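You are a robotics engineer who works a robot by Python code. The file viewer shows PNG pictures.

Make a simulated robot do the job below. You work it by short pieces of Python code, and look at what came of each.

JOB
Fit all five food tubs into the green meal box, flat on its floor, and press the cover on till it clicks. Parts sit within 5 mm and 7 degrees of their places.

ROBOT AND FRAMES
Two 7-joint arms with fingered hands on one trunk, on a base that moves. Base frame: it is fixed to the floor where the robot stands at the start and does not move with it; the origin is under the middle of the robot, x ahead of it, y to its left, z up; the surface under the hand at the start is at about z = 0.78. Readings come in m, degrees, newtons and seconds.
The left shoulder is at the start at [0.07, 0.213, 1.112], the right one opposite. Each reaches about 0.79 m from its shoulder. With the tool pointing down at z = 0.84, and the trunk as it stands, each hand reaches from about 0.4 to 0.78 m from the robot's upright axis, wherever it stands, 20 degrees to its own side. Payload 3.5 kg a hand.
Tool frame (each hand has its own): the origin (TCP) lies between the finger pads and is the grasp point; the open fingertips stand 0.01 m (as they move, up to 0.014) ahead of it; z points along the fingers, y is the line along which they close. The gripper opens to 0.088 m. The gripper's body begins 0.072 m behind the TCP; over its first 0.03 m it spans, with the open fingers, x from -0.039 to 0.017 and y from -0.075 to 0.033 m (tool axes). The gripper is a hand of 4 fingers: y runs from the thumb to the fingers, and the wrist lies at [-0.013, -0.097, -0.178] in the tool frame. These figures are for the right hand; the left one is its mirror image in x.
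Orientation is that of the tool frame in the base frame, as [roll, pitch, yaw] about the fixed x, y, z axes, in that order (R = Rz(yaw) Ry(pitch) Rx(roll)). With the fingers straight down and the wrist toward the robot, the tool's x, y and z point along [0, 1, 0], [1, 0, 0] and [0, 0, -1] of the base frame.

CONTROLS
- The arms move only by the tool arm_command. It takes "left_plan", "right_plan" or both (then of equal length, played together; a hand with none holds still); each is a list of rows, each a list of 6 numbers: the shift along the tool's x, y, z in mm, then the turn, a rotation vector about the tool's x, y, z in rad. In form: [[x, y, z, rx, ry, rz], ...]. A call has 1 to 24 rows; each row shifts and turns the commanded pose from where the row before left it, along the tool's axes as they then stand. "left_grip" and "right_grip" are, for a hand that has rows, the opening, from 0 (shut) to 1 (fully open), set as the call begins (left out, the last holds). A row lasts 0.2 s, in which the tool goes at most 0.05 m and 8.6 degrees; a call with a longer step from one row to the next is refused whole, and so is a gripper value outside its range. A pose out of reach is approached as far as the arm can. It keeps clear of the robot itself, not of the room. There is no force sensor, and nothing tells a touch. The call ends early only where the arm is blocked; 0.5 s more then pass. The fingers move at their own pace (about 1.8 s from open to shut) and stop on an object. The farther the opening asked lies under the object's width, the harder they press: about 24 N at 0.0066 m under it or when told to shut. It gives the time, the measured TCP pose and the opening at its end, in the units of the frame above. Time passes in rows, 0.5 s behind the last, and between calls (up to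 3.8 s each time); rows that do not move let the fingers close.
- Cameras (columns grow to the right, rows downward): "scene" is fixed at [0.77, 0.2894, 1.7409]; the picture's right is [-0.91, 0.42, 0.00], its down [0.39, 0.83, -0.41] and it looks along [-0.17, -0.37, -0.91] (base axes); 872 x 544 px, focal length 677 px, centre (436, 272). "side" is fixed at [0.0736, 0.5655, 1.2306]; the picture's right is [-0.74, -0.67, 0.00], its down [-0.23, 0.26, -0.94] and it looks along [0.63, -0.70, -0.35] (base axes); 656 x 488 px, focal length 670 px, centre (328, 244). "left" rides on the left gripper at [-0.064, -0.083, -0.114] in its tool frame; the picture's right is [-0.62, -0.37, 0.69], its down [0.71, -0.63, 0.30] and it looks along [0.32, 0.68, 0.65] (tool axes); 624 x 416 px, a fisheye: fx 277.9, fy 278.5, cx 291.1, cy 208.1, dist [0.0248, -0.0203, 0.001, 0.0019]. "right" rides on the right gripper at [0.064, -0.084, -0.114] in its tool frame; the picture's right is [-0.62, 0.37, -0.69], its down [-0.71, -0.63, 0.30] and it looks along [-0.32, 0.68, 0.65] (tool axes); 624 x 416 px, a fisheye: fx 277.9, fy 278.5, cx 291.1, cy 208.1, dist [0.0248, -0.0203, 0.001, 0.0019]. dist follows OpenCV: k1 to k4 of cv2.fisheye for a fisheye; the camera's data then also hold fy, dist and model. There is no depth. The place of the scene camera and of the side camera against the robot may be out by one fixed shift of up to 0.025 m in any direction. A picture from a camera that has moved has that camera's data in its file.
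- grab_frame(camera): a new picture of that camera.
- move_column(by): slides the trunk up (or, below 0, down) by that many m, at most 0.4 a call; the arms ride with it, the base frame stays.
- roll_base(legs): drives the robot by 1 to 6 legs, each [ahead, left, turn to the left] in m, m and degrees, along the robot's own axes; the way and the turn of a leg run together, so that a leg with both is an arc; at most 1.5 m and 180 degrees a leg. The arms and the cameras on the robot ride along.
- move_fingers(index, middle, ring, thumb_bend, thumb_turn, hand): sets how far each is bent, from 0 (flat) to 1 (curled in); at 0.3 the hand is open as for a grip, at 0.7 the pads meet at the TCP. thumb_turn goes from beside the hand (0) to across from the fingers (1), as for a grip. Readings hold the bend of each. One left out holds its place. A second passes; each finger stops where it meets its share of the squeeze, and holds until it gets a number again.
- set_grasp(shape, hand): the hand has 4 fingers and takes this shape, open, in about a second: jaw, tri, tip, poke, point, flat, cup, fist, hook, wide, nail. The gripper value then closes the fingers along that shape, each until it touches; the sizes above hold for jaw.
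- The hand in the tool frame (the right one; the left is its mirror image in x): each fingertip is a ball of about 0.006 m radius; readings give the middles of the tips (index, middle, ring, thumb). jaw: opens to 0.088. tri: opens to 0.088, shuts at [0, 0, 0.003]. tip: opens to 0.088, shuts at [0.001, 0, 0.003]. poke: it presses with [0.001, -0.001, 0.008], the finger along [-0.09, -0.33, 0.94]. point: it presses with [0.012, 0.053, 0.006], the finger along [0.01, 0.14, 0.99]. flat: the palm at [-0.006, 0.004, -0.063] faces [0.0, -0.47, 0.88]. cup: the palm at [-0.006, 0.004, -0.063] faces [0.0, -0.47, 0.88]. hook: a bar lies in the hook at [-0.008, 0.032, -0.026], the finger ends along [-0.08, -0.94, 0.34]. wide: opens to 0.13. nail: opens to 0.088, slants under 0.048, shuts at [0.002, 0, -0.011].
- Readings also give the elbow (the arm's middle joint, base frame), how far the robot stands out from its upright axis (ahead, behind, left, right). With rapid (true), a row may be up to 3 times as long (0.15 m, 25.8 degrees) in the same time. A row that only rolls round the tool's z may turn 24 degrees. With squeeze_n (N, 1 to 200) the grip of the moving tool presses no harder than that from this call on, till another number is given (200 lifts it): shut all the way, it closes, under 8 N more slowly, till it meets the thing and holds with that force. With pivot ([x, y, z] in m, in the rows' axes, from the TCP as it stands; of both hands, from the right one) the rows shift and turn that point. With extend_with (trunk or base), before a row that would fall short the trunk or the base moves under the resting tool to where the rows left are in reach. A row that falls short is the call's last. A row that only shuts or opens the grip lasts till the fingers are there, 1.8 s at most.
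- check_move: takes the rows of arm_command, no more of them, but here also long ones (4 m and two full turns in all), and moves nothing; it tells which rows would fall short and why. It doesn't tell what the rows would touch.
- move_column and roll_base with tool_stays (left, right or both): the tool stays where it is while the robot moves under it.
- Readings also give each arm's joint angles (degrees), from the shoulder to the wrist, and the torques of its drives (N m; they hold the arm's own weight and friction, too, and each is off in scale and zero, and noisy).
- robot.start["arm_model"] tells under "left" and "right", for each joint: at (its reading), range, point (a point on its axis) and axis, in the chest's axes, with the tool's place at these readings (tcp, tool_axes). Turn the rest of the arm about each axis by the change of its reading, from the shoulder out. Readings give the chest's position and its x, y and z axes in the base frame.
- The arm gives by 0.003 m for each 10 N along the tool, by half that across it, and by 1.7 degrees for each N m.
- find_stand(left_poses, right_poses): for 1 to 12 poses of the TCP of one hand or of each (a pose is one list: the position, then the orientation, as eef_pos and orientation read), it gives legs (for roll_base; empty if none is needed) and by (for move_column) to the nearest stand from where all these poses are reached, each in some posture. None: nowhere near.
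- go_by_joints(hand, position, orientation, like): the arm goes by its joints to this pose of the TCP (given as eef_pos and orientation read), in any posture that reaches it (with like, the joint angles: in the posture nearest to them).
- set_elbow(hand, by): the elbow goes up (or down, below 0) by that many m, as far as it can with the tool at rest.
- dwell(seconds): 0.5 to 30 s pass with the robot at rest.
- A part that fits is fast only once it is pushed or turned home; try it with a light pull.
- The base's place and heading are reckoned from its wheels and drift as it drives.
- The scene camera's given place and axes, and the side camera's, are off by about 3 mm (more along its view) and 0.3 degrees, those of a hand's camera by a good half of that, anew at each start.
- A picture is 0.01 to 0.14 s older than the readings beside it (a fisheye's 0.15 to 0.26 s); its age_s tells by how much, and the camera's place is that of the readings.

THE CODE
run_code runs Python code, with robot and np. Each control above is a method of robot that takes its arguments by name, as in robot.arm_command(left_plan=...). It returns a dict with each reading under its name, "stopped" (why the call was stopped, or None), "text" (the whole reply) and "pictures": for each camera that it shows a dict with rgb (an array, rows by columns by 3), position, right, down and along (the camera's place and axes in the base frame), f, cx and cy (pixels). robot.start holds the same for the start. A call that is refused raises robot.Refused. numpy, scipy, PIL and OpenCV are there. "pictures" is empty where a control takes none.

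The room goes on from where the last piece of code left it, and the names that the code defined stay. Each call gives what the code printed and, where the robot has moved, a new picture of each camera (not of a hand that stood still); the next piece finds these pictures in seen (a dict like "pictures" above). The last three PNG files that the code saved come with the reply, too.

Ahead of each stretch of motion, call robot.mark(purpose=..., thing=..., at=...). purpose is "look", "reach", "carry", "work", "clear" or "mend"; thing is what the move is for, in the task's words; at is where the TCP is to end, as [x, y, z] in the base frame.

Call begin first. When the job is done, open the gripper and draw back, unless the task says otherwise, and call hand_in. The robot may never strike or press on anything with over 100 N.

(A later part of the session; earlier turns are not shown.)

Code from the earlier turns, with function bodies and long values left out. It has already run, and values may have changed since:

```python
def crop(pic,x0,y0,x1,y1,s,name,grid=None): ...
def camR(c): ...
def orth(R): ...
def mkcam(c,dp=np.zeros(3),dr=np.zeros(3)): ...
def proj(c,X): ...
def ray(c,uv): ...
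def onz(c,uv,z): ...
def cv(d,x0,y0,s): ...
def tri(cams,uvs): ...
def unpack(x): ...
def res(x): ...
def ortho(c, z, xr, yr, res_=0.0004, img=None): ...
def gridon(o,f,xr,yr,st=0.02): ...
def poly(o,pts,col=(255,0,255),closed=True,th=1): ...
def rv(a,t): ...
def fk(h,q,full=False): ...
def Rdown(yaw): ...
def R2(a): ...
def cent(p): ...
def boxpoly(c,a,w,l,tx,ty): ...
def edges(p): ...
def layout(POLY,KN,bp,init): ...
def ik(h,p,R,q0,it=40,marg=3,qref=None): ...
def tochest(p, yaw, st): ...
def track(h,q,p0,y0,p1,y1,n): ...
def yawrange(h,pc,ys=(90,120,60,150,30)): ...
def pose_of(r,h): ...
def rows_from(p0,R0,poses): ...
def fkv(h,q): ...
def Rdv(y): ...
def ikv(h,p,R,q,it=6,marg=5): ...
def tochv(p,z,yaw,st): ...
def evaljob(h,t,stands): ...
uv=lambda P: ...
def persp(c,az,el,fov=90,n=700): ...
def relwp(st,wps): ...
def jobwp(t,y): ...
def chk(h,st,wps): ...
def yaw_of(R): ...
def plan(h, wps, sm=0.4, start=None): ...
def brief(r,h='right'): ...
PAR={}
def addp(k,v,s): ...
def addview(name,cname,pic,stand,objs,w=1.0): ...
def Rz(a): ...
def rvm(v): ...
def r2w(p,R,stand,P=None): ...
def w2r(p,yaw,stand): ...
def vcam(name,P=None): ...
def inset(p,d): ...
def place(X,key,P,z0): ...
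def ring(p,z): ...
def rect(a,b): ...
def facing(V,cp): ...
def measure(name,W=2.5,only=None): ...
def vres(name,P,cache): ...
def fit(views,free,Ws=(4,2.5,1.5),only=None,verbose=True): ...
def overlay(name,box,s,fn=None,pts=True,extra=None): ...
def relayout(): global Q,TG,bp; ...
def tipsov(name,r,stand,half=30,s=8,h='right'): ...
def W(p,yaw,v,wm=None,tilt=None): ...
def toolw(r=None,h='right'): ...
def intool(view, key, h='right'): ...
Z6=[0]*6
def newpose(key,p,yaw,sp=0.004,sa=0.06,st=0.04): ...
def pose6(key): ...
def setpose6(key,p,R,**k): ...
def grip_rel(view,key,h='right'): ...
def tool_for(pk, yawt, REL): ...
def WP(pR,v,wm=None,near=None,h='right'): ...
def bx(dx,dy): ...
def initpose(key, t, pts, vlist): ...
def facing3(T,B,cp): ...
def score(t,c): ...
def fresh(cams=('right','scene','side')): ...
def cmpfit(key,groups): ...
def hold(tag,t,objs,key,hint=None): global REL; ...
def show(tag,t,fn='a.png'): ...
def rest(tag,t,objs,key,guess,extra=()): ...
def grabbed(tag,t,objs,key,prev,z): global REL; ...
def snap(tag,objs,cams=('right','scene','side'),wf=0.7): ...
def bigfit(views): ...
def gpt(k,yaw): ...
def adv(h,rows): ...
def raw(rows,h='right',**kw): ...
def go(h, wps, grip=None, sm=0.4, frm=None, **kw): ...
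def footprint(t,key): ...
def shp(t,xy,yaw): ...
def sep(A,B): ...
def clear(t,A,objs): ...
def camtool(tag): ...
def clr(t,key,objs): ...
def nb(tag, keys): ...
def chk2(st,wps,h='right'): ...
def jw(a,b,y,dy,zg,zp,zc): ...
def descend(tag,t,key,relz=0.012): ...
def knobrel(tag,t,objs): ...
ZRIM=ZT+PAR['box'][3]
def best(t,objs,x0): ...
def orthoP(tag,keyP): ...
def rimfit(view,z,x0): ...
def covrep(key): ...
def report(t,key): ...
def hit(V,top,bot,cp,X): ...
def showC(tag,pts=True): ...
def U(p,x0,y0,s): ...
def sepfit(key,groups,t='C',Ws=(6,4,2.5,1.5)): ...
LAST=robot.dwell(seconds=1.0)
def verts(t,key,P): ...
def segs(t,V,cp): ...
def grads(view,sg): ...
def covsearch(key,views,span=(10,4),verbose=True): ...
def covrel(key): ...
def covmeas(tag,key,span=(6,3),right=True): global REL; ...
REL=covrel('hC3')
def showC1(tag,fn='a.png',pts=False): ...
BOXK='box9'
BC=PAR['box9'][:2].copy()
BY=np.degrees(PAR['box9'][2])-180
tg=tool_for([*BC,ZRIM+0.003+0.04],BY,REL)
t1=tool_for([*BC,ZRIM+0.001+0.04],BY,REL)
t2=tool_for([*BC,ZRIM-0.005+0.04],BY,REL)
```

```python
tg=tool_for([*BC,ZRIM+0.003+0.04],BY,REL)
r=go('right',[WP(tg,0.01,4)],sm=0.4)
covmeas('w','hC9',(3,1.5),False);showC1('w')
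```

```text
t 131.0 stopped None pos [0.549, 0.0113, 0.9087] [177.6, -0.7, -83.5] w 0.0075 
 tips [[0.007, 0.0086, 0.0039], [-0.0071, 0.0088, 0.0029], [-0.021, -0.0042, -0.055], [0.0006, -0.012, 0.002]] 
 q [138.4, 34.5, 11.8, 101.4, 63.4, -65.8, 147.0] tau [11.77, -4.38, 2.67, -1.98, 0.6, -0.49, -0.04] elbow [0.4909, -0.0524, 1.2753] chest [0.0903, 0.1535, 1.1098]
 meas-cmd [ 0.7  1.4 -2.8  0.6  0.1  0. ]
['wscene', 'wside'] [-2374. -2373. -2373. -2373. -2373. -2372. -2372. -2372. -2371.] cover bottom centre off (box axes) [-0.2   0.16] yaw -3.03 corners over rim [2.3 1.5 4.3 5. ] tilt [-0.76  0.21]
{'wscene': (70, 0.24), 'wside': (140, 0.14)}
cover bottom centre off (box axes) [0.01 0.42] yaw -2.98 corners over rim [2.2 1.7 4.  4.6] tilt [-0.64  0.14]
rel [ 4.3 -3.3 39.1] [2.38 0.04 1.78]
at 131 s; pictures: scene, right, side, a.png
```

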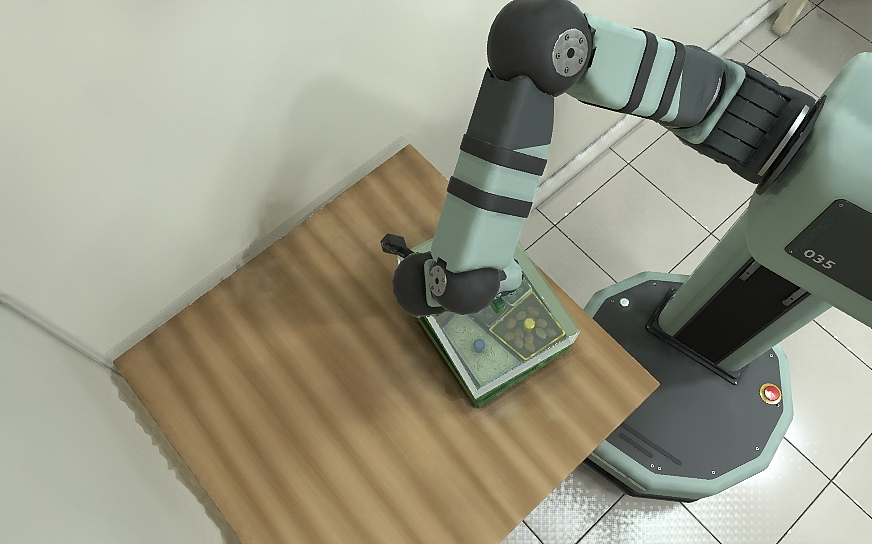

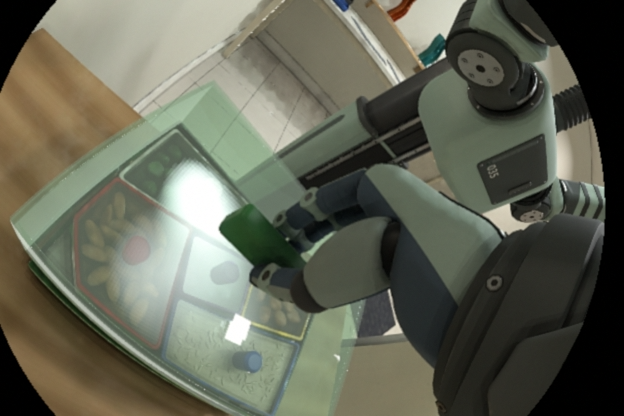

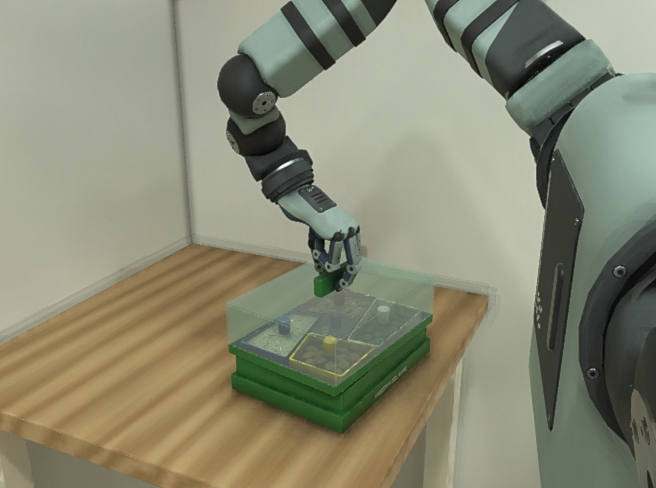

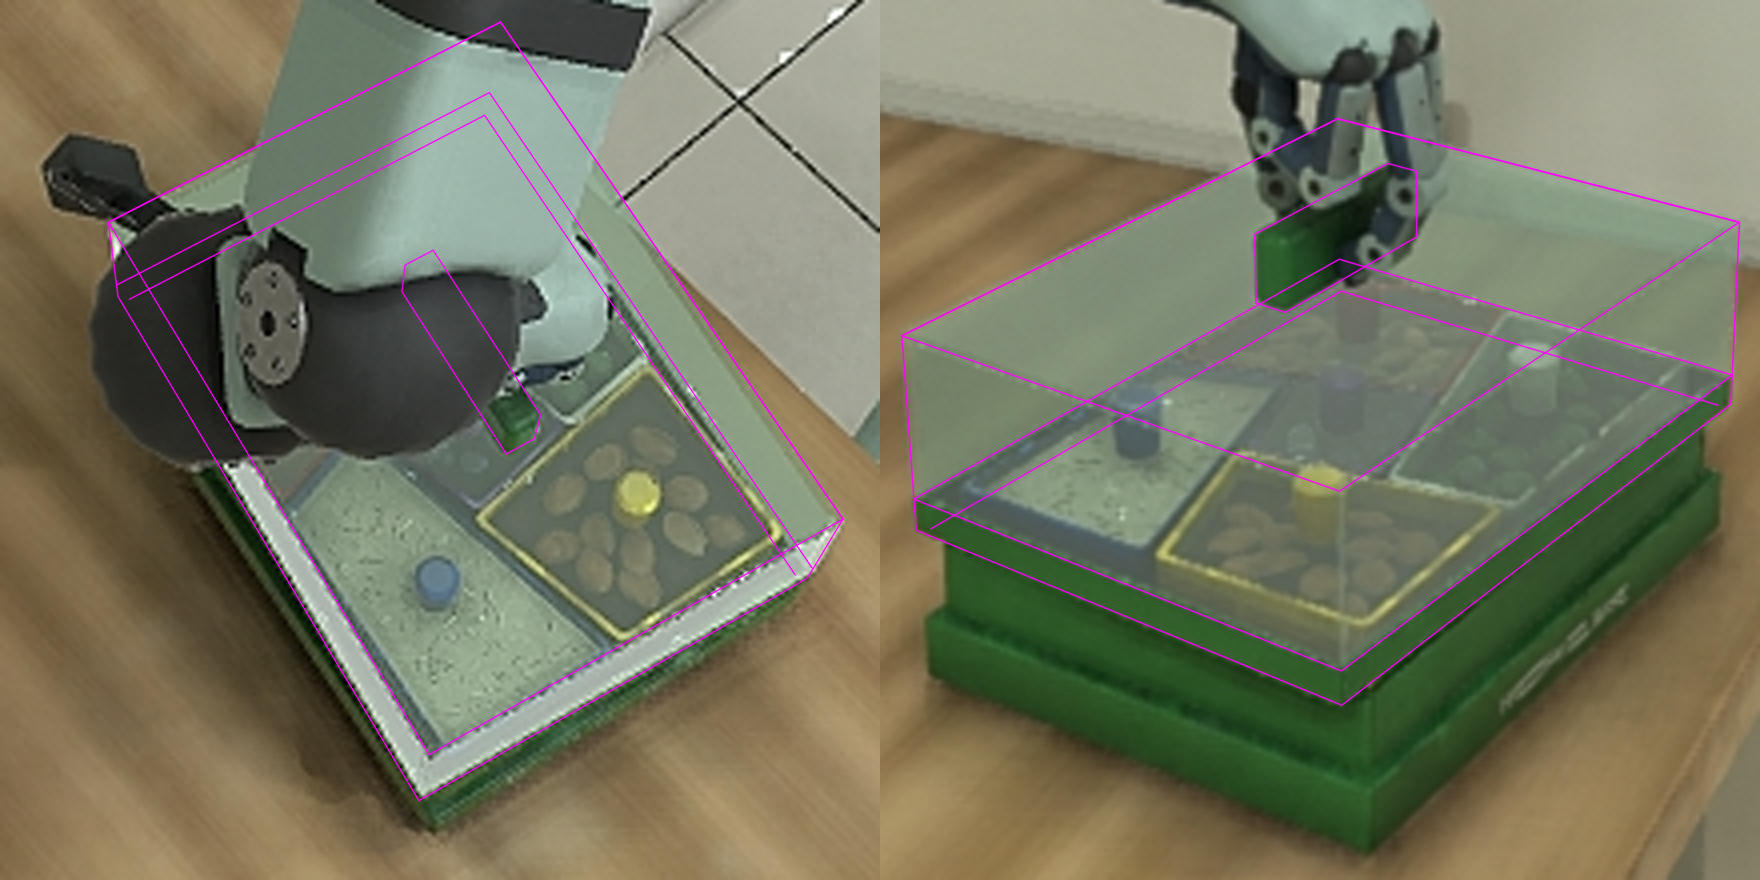

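```python
def coverr(key):
    V=verts('C',key,PAR);k=PAR[BOXK];c=V['bot'].mean(0);return R2(-np.degrees(k[2]))@(c[:2]-k[:2])*1000,(np.degrees(PAR[key][2]-k[2])+90)%180-90,(V['bot'][:,2]-ZRIM)*1000
tg=tool_for([*BC,ZRIM+0.0025+0.04],BY,REL)
r=go('right',[WP(tg,0.01,4)],sm=0.4)
covmeas('x','hC10',(4.5,1.5),False);d,y,hz=coverr('hC10');tag='x'
if abs(y)<0.7 and np.abs(d).max()<1.2:
    tg=tool_for([*BC,ZRIM-0.007+0.04],BY,REL);r=go('right',[WP(tg,0.02,4)],sm=0.2)
    covmeas('y','hC11',(4.5,1.5),False);tag='y'
showC1(tag)
```

```text
t 132.4 stopped None pos [0.5485, 0.008, 0.9092] [177.9, -0.6, -80.7] w 0.0074 
 tips [[0.007, 0.0086, 0.0039], [-0.0071, 0.0088, 0.0029], [-0.021, -0.0042, -0.055], [0.0007, -0.0134, 0.0031]] 
 q [138.6, 33.5, 11.1, 102.1, 63.2, -65.3, 144.6] tau [11.67, -4.99, 2.24, -2.72, 0.57, -0.58, -0.07] elbow [0.4909, -0.0511, 1.2779] chest [0.0901, 0.1535, 1.1098]
 meas-cmd [ 0.6 -0.5 -1.7  0.1 -0.1 -0.2]
['xscene', 'xside'] [-2372. -2372. -2372. -2372. -2371. -2371. -2371. -2371. -2370.] cover bottom centre off (box axes) [-0.82 -1.58] yaw 1.85 corners over rim [2.2 1.3 3.5 4.3] tilt [-0.62  0.21]
{'xscene': (70, 0.22), 'xside': (135, 0.11)}
cover bottom centre off (box axes) [-0.98 -1.31] yaw 1.86 corners over rim [2.7 1.1 3.3 4.9] tilt [-0.67  0.47]
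rel [ 3.  -3.1 39.6] [ 1.72  0.14 -0.26]
at 132 s; pictures: scene, side, a.png
```

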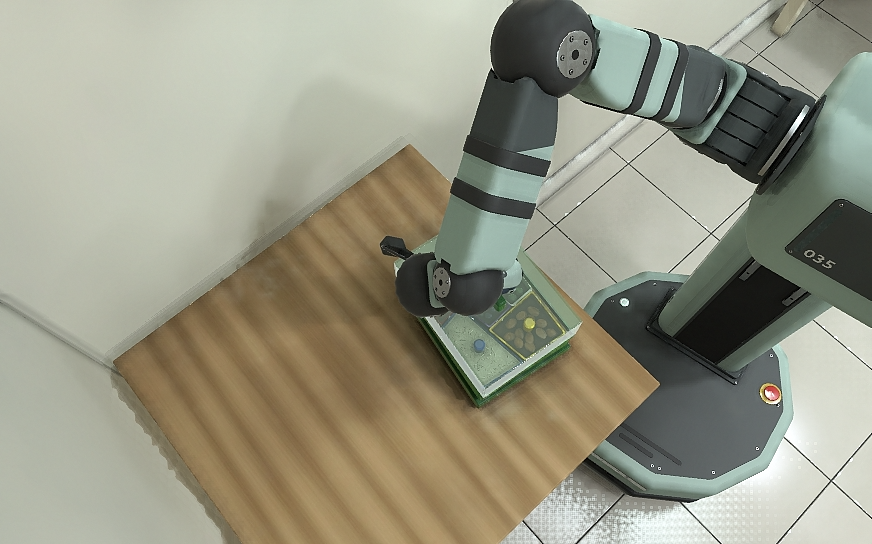

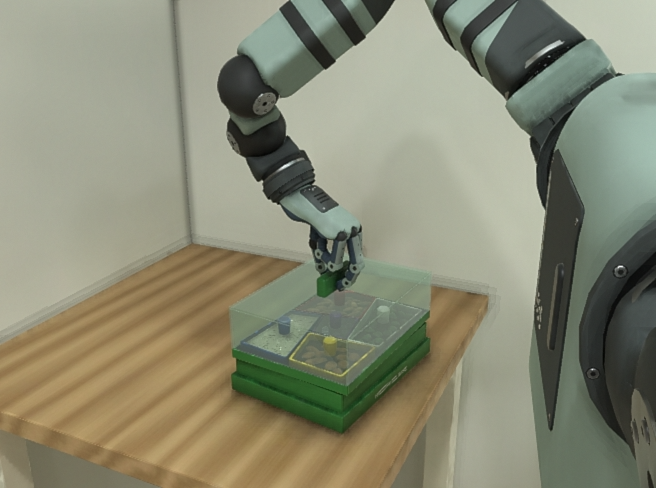

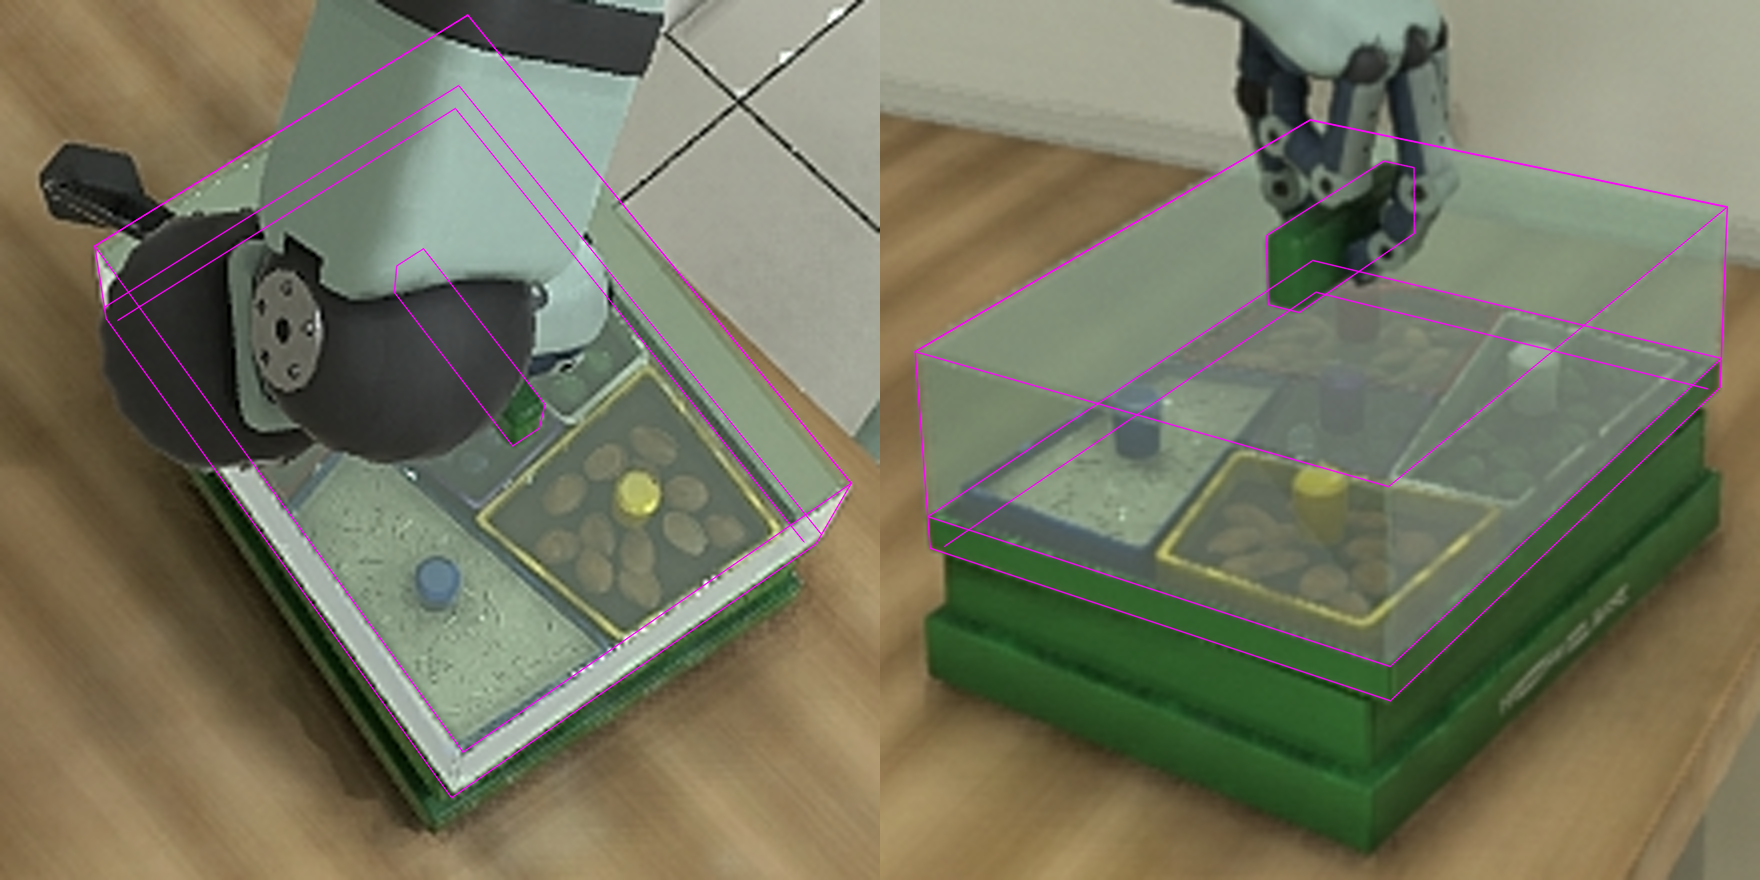

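```python
for tag,key in(('w','hC9'),('x','hC10')):
    keep=PAR[key].copy();covsearch(key,[tag+'right'],(4.5,1.5));PAR[key]=keep
LAST=robot.dwell(seconds=1.0);brief(LAST)
covmeas('y','hC11',(4.5,1.5))
```

```text
['wright'] [-1295. -1295. -1295. -1295. -1294. -1294. -1290. -1243. -1184.] cover bottom centre off (box axes) [1.58 5.14] yaw -1.63 corners over rim [ 1.3 -1.   3.5  5.8] tilt [-1.28  0.69]
['xright'] [-1015. -1015. -1015. -1014. -1014. -1014. -1014.  -984.  -981.] cover bottom centre off (box axes) [ 0.59 -0.27] yaw 2.47 corners over rim [-2.3 -3.4  4.4  5.5] tilt [-2.12  0.02]
t 133.4 stopped None pos [0.5486, 0.0079, 0.909] [177.8, -0.6, -80.7] w 0.0074 
 tips [[0.007, 0.0086, 0.0039], [-0.0073, 0.0089, 0.0038], [-0.021, -0.0042, -0.055], [0.0007, -0.0134, 0.0031]] 
 q [138.6, 33.5, 11.1, 102.1, 63.2, -65.3, 144.6] tau [12.17, -4.71, 2.41, -2.3, 0.56, -0.48, 0.01] elbow [0.4909, -0.0511, 1.2779] chest [0.0902, 0.1534, 1.1098]
['yscene', 'yside'] [-2353. -2353. -2353. -2353. -2353. -2352. -2352. -2352. -2352.] cover bottom centre off (box axes) [-0.77 -1.85] yaw 1.66 corners over rim [1.9 0.9 3.3 4.3] tilt [-0.69  0.27]
{'yscene': (68, 0.17), 'yside': (138, 0.12)}
cover bottom centre off (box axes) [-0.95 -1.57] yaw 1.69 corners over rim [2.3 0.8 3.4 4.9] tilt [-0.77  0.44]
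rel [ 3.  -3.1 39.6] [ 1.83  0.24 -0.09]
['yright'] [-1008. -1008. -1007.  -973.  -973.  -973.  -973.  -973.  -943.] cover bottom centre off (box axes) [0.95 4.56] yaw 1.81 corners over rim [ 0.2 -1.5  3.   4.8] tilt [-1.3   0.41]
at 133 s; pictures: scene, side
```

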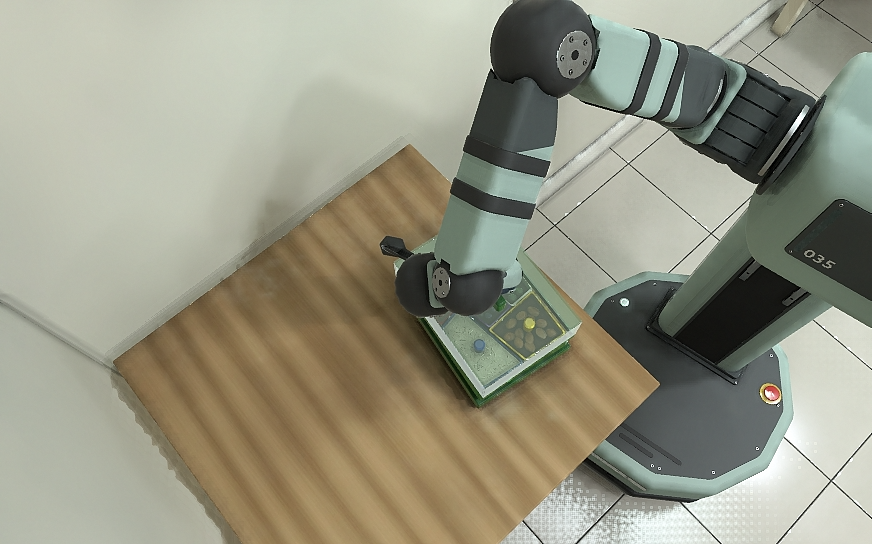

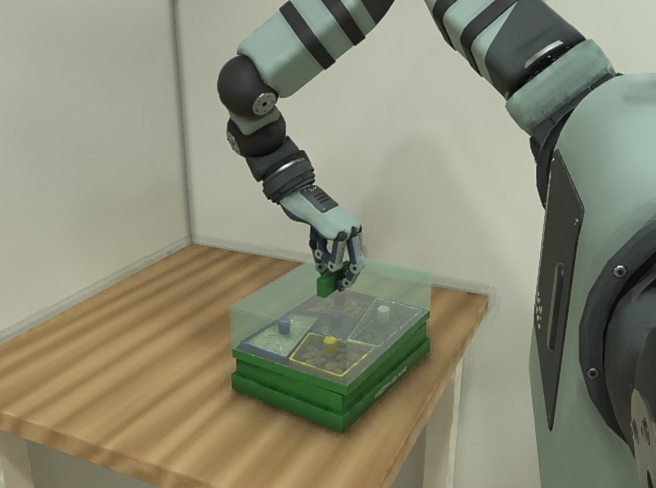

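```python
def covtarget(dx,dy,h,yaw=0,tx=0,ty=0):
    # bottom centre offset (mm, box axes), height over rim (mm), yaw and tilts (deg, box axes)
    a=PAR[BOXK][2];Rc=Rz(a)@rvm(np.radians([tx,ty,0]))@Rz(np.radians(yaw-180));pc=np.r_[BC+bx(dx/1000,dy/1000),ZRIM+h/1000]+Rc@[0,0,0.04]
    Rt=Rc@REL[1].T;return pc-Rt@REL[0],Rt
r=go('right',[WP(covtarget(2,2,3.5,0,-1.2,0.7),0.008,2.5),WP(covtarget(2,2,1.5,0,-2.2,1.6),0.005,2.5)],sm=0.5)
covmeas('z','hC12',(3,3),False);showC1('z')
```

```text
t 135.6 stopped None pos [0.5515, 0.0149, 0.9076] [177.2, -1.8, -82.2] w 0.0071 
 tips [[0.0074, 0.0097, 0.0037], [-0.0073, 0.0089, 0.0038], [-0.021, -0.0042, -0.055], [0.0007, -0.0134, 0.0031]] 
 q [136.6, 32.3, 12.2, 100.1, 63.4, -66.6, 146.3] tau [11.91, -4.94, 2.67, -2.57, 0.53, -0.46, 0.01] elbow [0.4957, -0.0419, 1.2764] chest [0.0903, 0.1535, 1.1098]
 meas-cmd [-0.1  0.2 -1.9  0.4 -0.4  0. ]
['zscene', 'zside'] [-2397. -2397. -2396. -2396. -2396. -2396. -2396. -2396. -2396.] cover bottom centre off (box axes) [2.8  4.34] yaw 0.33 corners over rim [ 0.3 -1.5  2.5  4.3] tilt [-1.14  0.48]
{'zscene': (63, 0.2), 'zside': (122, 0.11)}
cover bottom centre off (box axes) [3.26 4.54] yaw 0.39 corners over rim [ 0.2 -1.3  2.   3.5] tilt [-0.93  0.41]
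rel [ 2.5 -4.  40. ] [ 2.46 -0.78 -0.31]
at 136 s; pictures: scene, right, side, a.png
```

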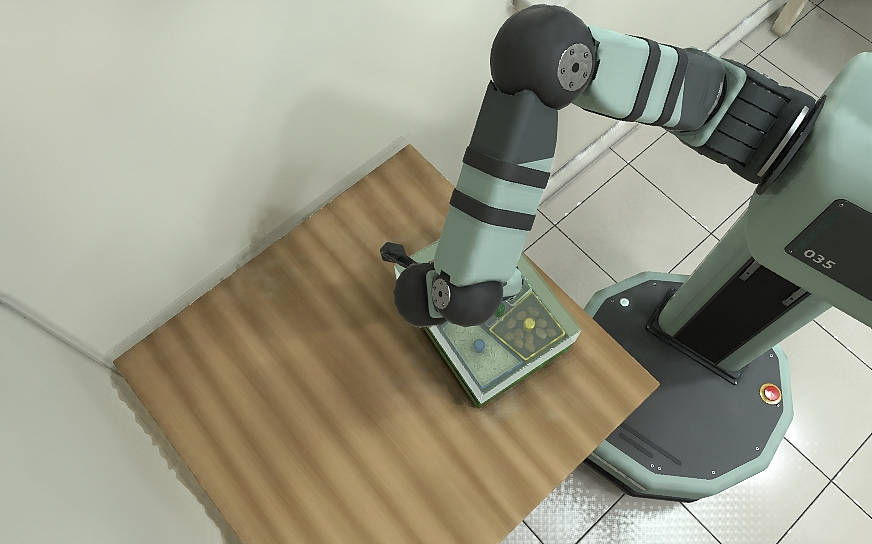

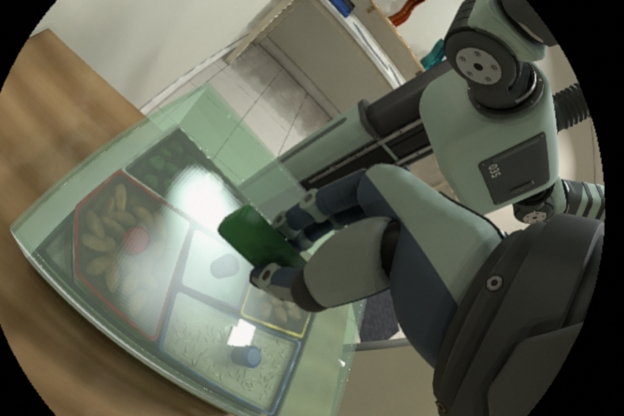

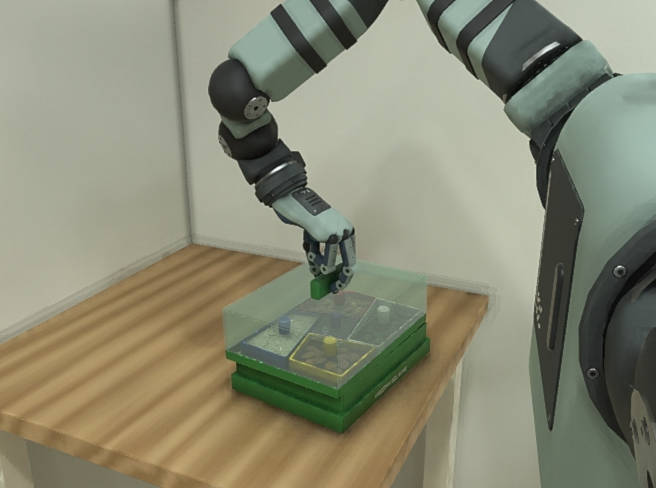

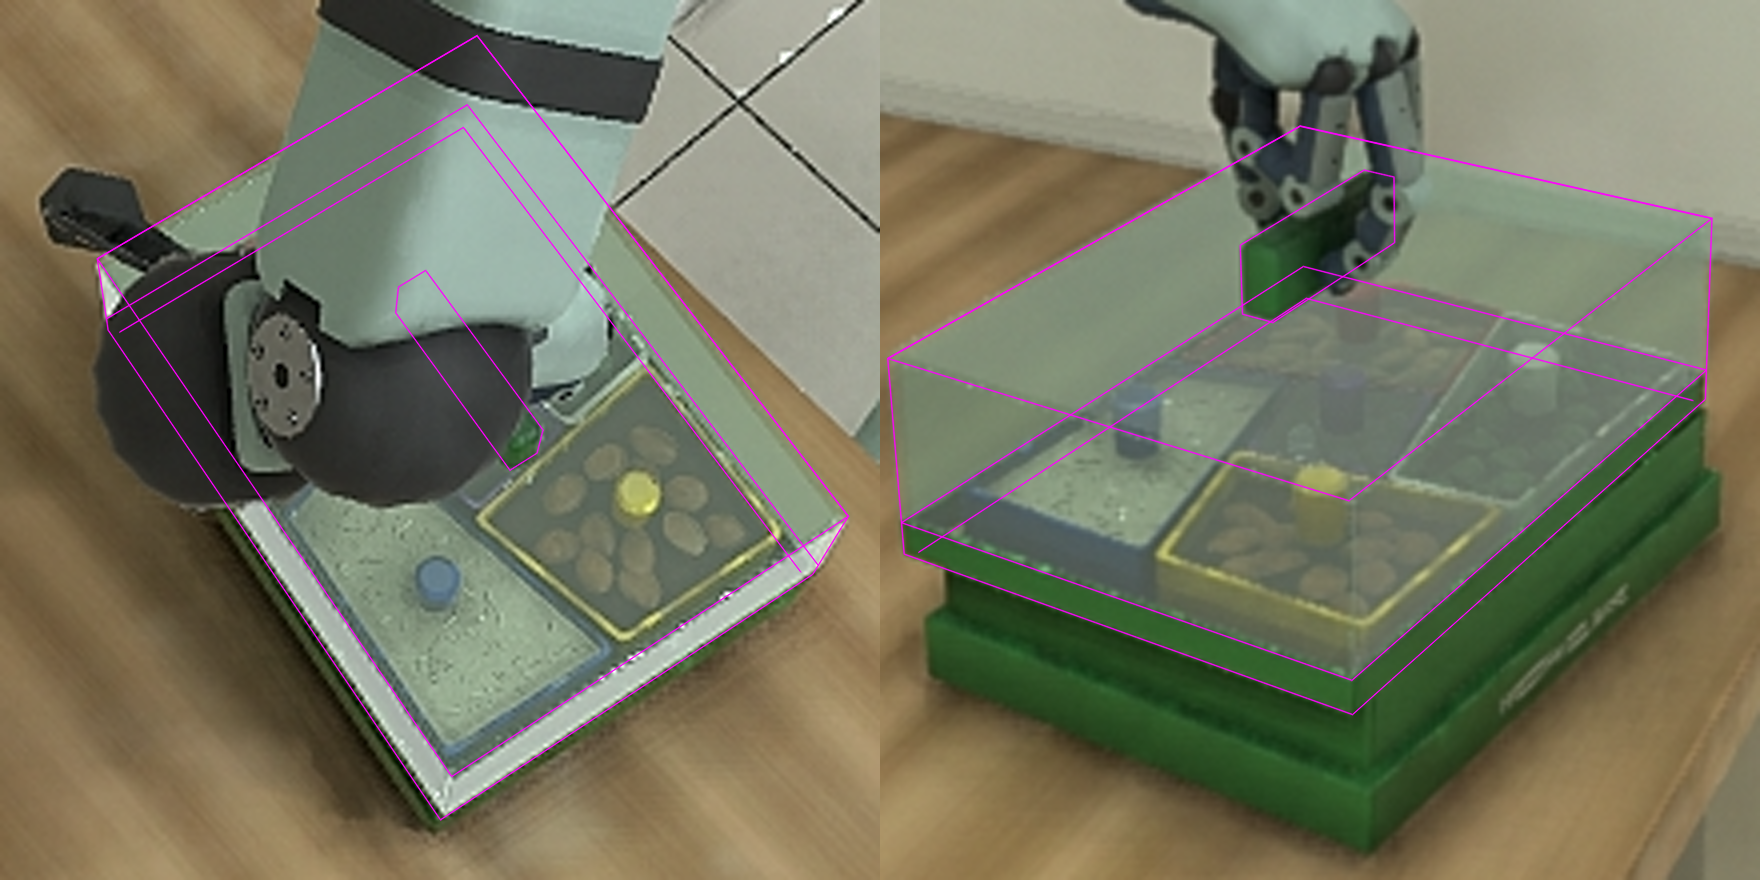

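```python
p,R=toolw()
r=go('right',[WP((p+[*bx(-0.0037,-0.0048),-0.001],R),0.007)],sm=0.4)
covmeas('A1','hC13',(3,3),False);showC1('A1')
```

```text
t 137.5 stopped None pos [0.5508, 0.0099, 0.9061] [177.2, -1.8, -82.3] w 0.0069 
 tips [[0.0074, 0.0097, 0.0037], [-0.0079, 0.0086, 0.0041], [-0.021, -0.0042, -0.055], [0.0007, -0.0134, 0.0031]] 
 q [137.2, 32.9, 11.6, 100.8, 63.5, -66.1, 146.0] tau [11.36, -4.52, 2.37, -2.49, 0.35, -0.24, 0.02] elbow [0.4949, -0.0458, 1.2764] chest [0.0898, 0.1536, 1.1098]
 meas-cmd [ 2.2  0.4 -2.4  0.4 -0.4 -0.1]
['A1scene', 'A1side'] [-2372. -2372. -2371. -2371. -2371. -2371. -2371. -2371. -2371.] cover bottom centre off (box axes) [1.73 0.23] yaw 0.11 corners over rim [-0.9  0.5  2.4  1. ] tilt [-0.44 -0.57]
{'A1scene': (56, 0.2), 'A1side': (129, 0.13)}
cover bottom centre off (box axes) [1.31 0.52] yaw -0.03 corners over rim [-0.   0.3  2.2  1.9] tilt [-0.48 -0.18]
rel [ 1.9 -2.9 38.5] [ 3.1  -1.15  0.01]
at 137 s; pictures: scene, right, side, a.png
```

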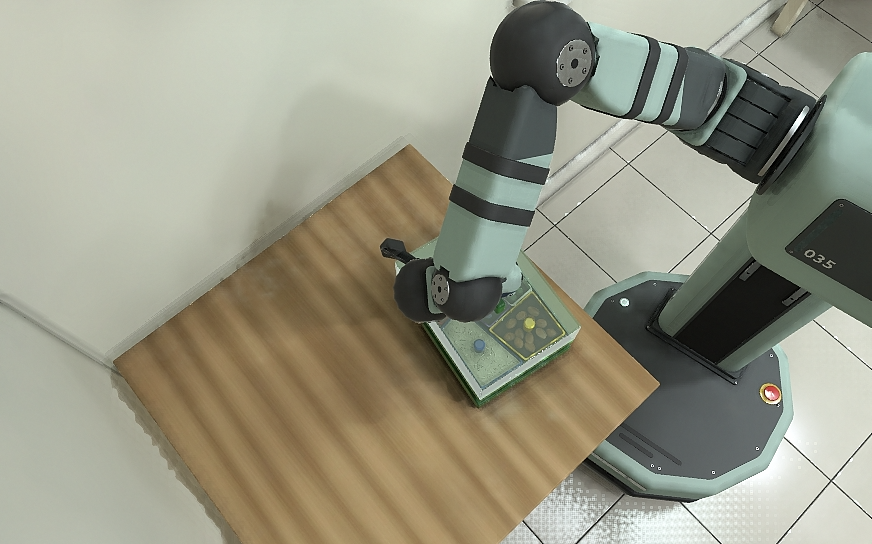

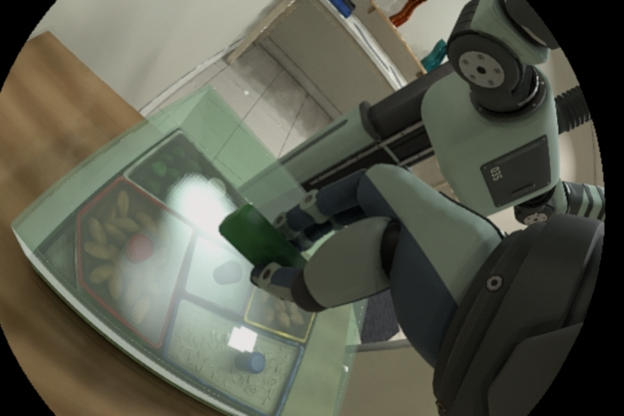

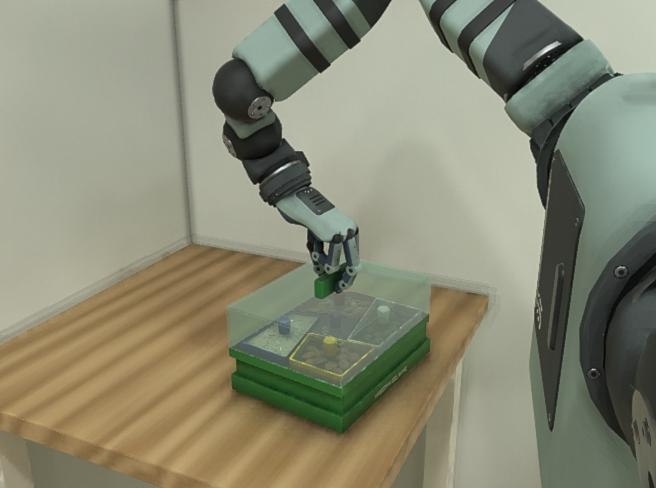

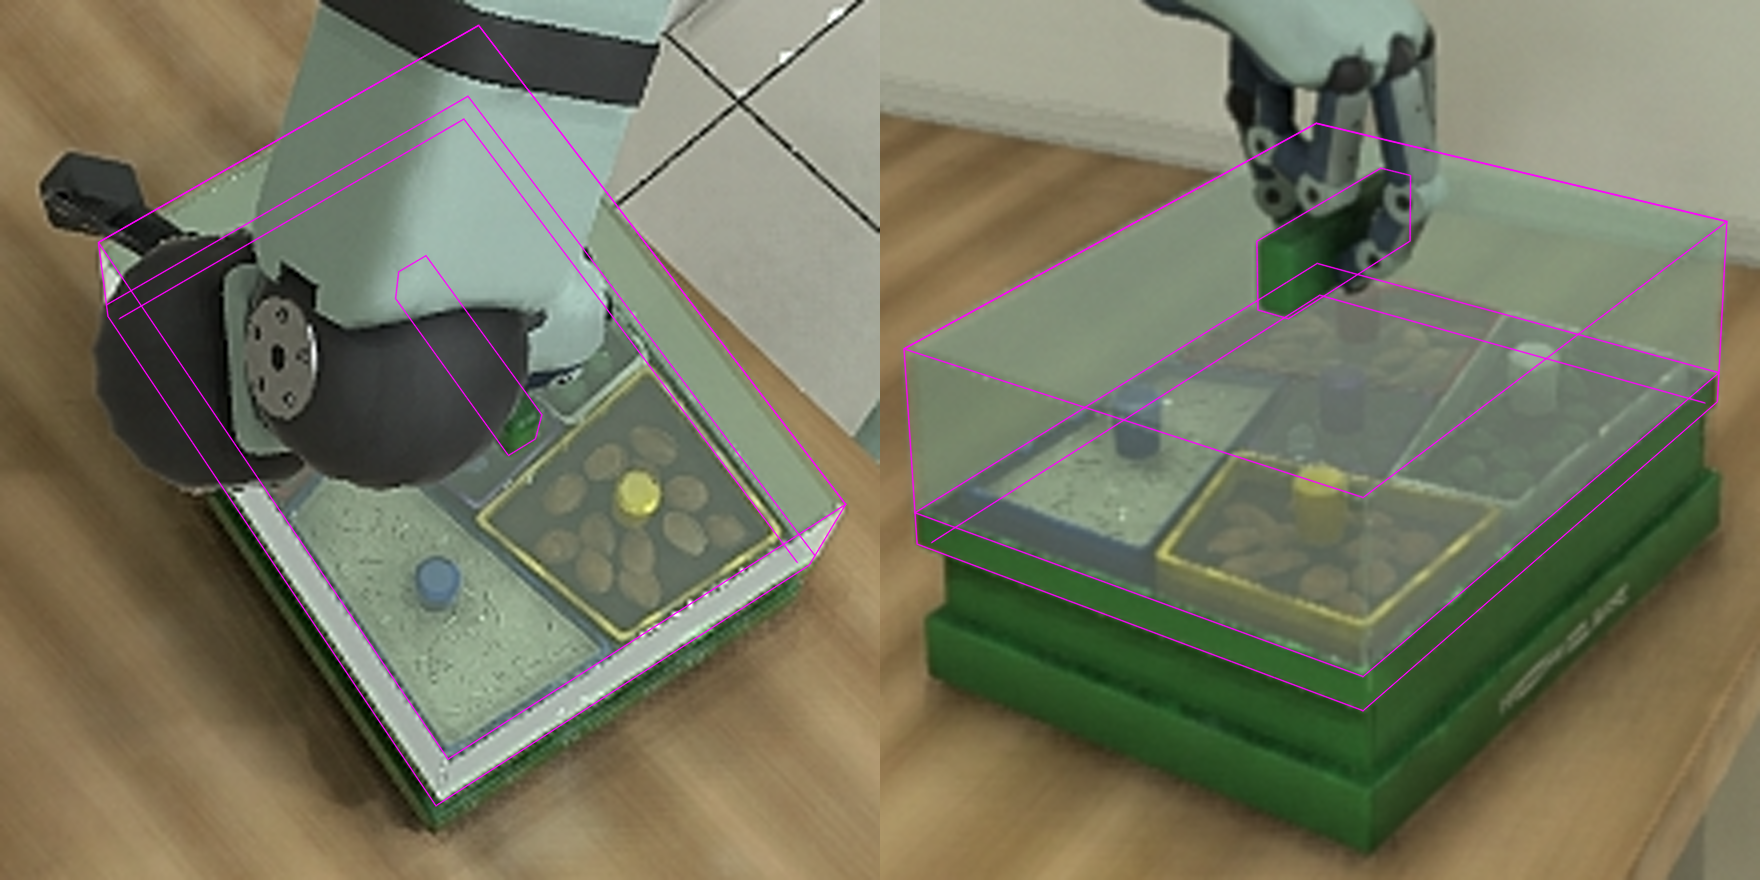

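```python
p,R=toolw()
r=go('right',[WP((p+[*bx(-0.0013,-0.0002),-0.0003],R),0.005),WP((p+[*bx(-0.0005,0),-0.007],R),0.012)],sm=0.25)
covmeas('A2','hC14',(3,3),False);showC1('A2')
```

```text
t 139.0 stopped None pos [0.5496, 0.0093, 0.8994] [177.1, -1.8, -82.1] w 0.007 
 tips [[0.0067, 0.0093, 0.0044], [-0.0064, 0.0095, 0.0044], [-0.0211, -0.0038, -0.0539], [0.0012, -0.0141, 0.0032]] 
 q [136.3, 33.7, 12.1, 101.0, 62.9, -64.9, 146.8] tau [11.79, -4.3, 2.74, -2.57, 0.45, -0.43, 0.02] elbow [0.4955, -0.0497, 1.2657] chest [0.0902, 0.1535, 1.1098]
 meas-cmd [ 1.6 -0.  -2.1  0.4 -0.2  0.1]
['A2scene', 'A2side'] [-2380. -2379. -2379. -2379. -2379. -2378. -2378. -2378. -2378.] cover bottom centre off (box axes) [-0.45 -0.93] yaw 0.18 corners over rim [-10.   -9.7  -2.3  -2.7] tilt [-1.93 -0.41]
{'A2scene': (62, 0.21), 'A2side': (116, 0.11)}
cover bottom centre off (box axes) [-0.33 -0.47] yaw 0.3 corners over rim [-9.  -9.8 -4.3 -3.5] tilt [-1.5   0.09]
rel [ 1.8 -3.  39.6] [ 2.8  -0.17 -0.11]
at 139 s; pictures: scene, right, side, a.png
```

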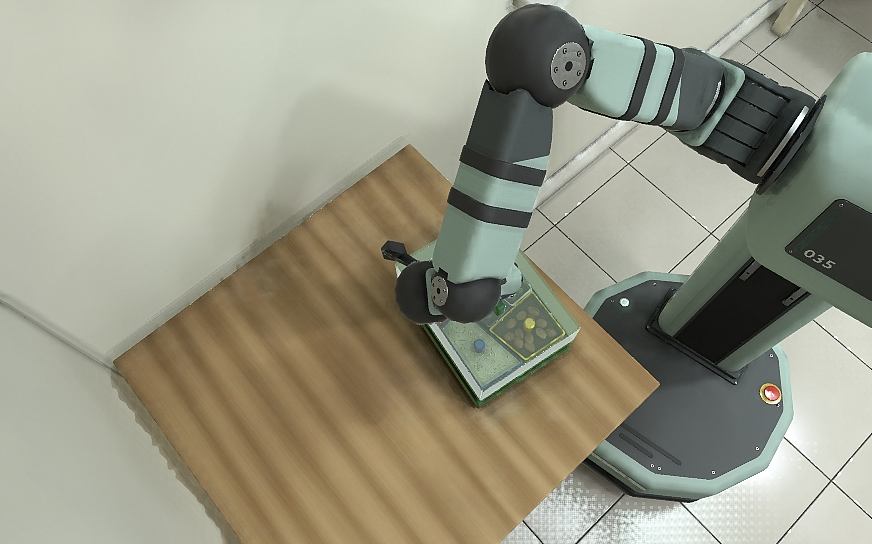

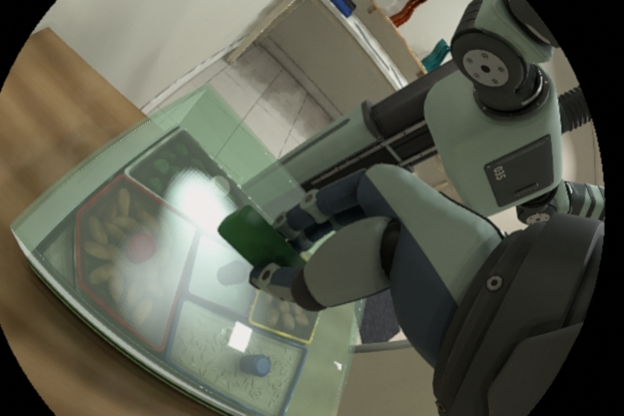

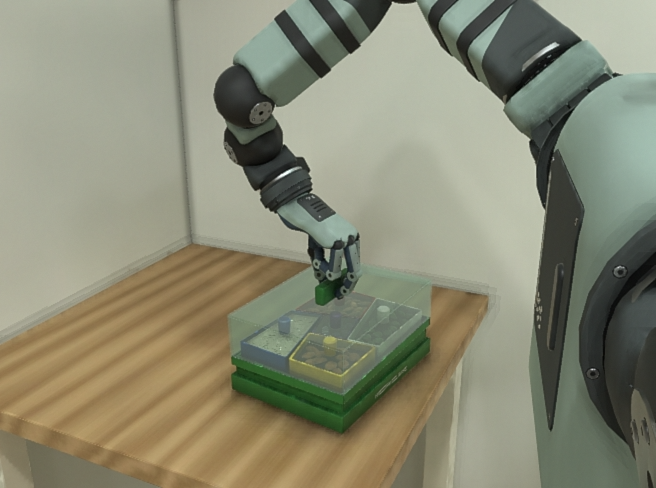

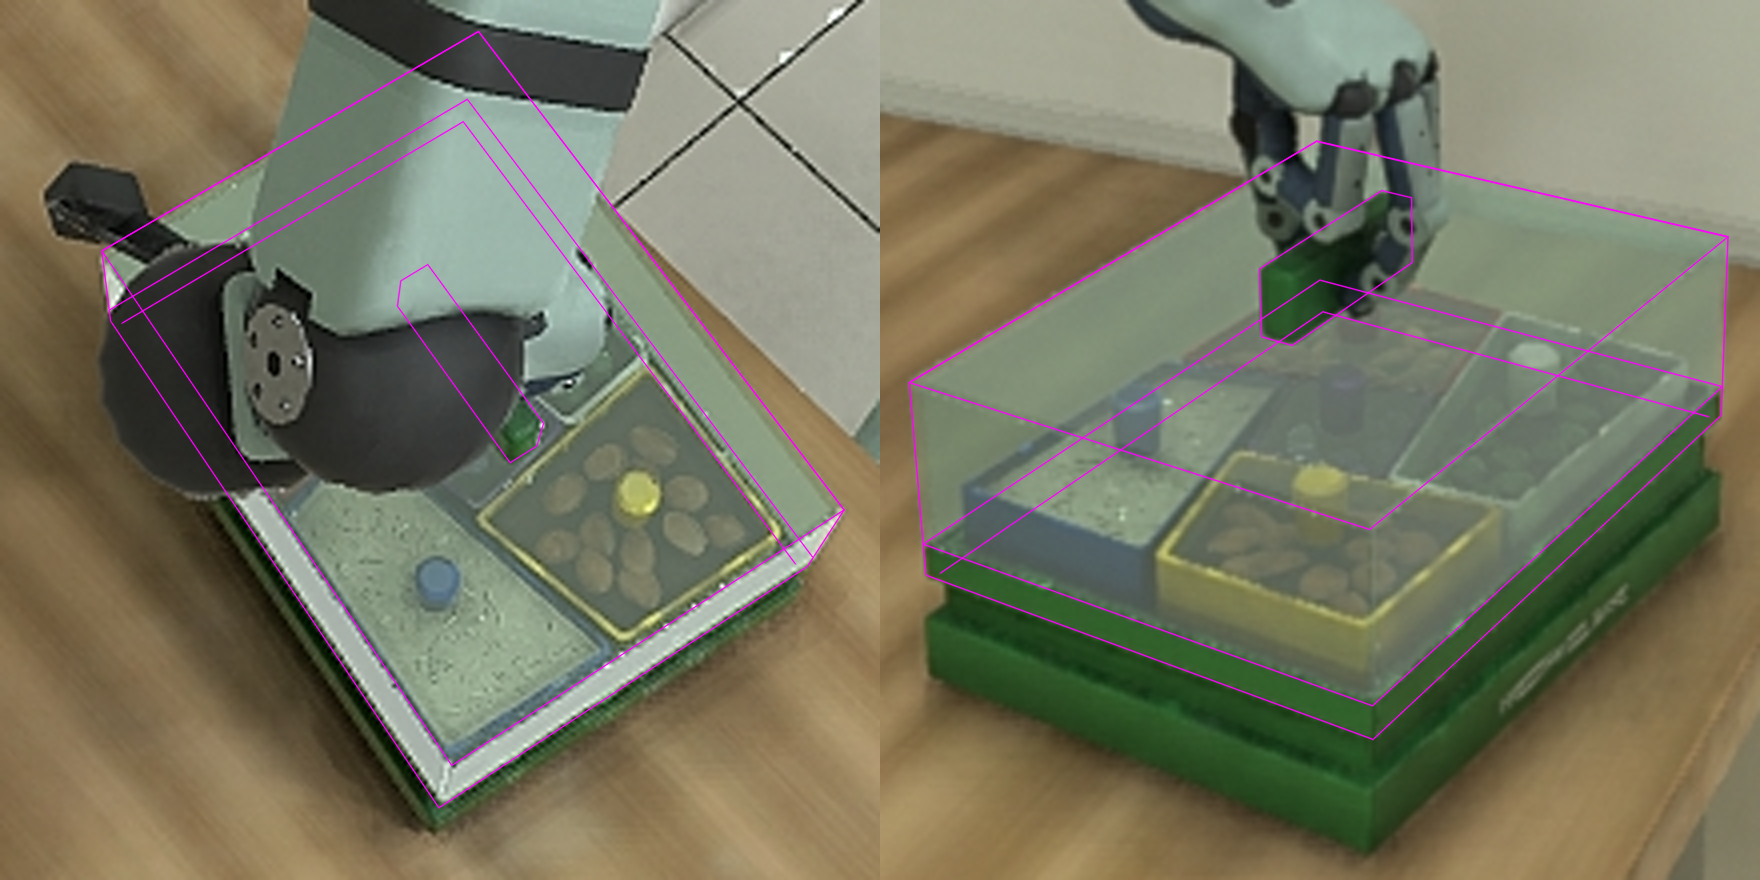

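```python
ZSH=(PAR['box'][5]-PAR['box'][3])*1000;print('shoulder',ZSH)
robot.mark(purpose='work',thing='cover',at=[*map(float,BC),0.88])
r=go('right',[WP(covtarget(0,0,-12,0,-0.2,0),0.015,4),WP(covtarget(0,0,ZSH-1,0,0,0),0.02,4)],sm=0.25)
covmeas('A3','hC15',(1.5,1.5),False);showC1('A3')
```

```text
shoulder -23.726199426637685
t 140.8 stopped None pos [0.5481, 0.0084, 0.8822] [177.2, -0.6, -82.2] w 0.0084 
 tips [[0.0078, 0.009, 0.0041], [-0.0064, 0.0095, 0.0044], [-0.0208, -0.0053, -0.0536], [0.0012, -0.0126, 0.003]] 
 q [134.2, 35.8, 12.7, 100.9, 61.1, -62.6, 147.4] tau [10.64, -3.64, 2.4, -1.91, 0.18, -0.08, -0.01] elbow [0.5057, -0.0532, 1.2627] chest [0.0903, 0.1523, 1.1106]
 meas-cmd [-0.   0.8 -1.3  0.1 -0.1  0.3]
['A3scene', 'A3side'] [-2294. -2294. -2294. -2294. -2293. -2293. -2293. -2293. -2293.] cover bottom centre off (box axes) [-1.28 -1.23] yaw 0.09 corners over rim [-22.6 -23.8 -22.1 -21. ] tilt [-0.48  0.34]
{'A3scene': (55, 0.2), 'A3side': (109, 0.08)}
cover bottom centre off (box axes) [-0.28 -0.82] yaw 0.25 corners over rim [-23.4 -22.7 -21.5 -22.2] tilt [-0.28 -0.31]
rel [ 3.1 -4.1 38.1] [ 3.26 -0.12 -0.16]
at 141 s; pictures: scene, right, side, a.png
```

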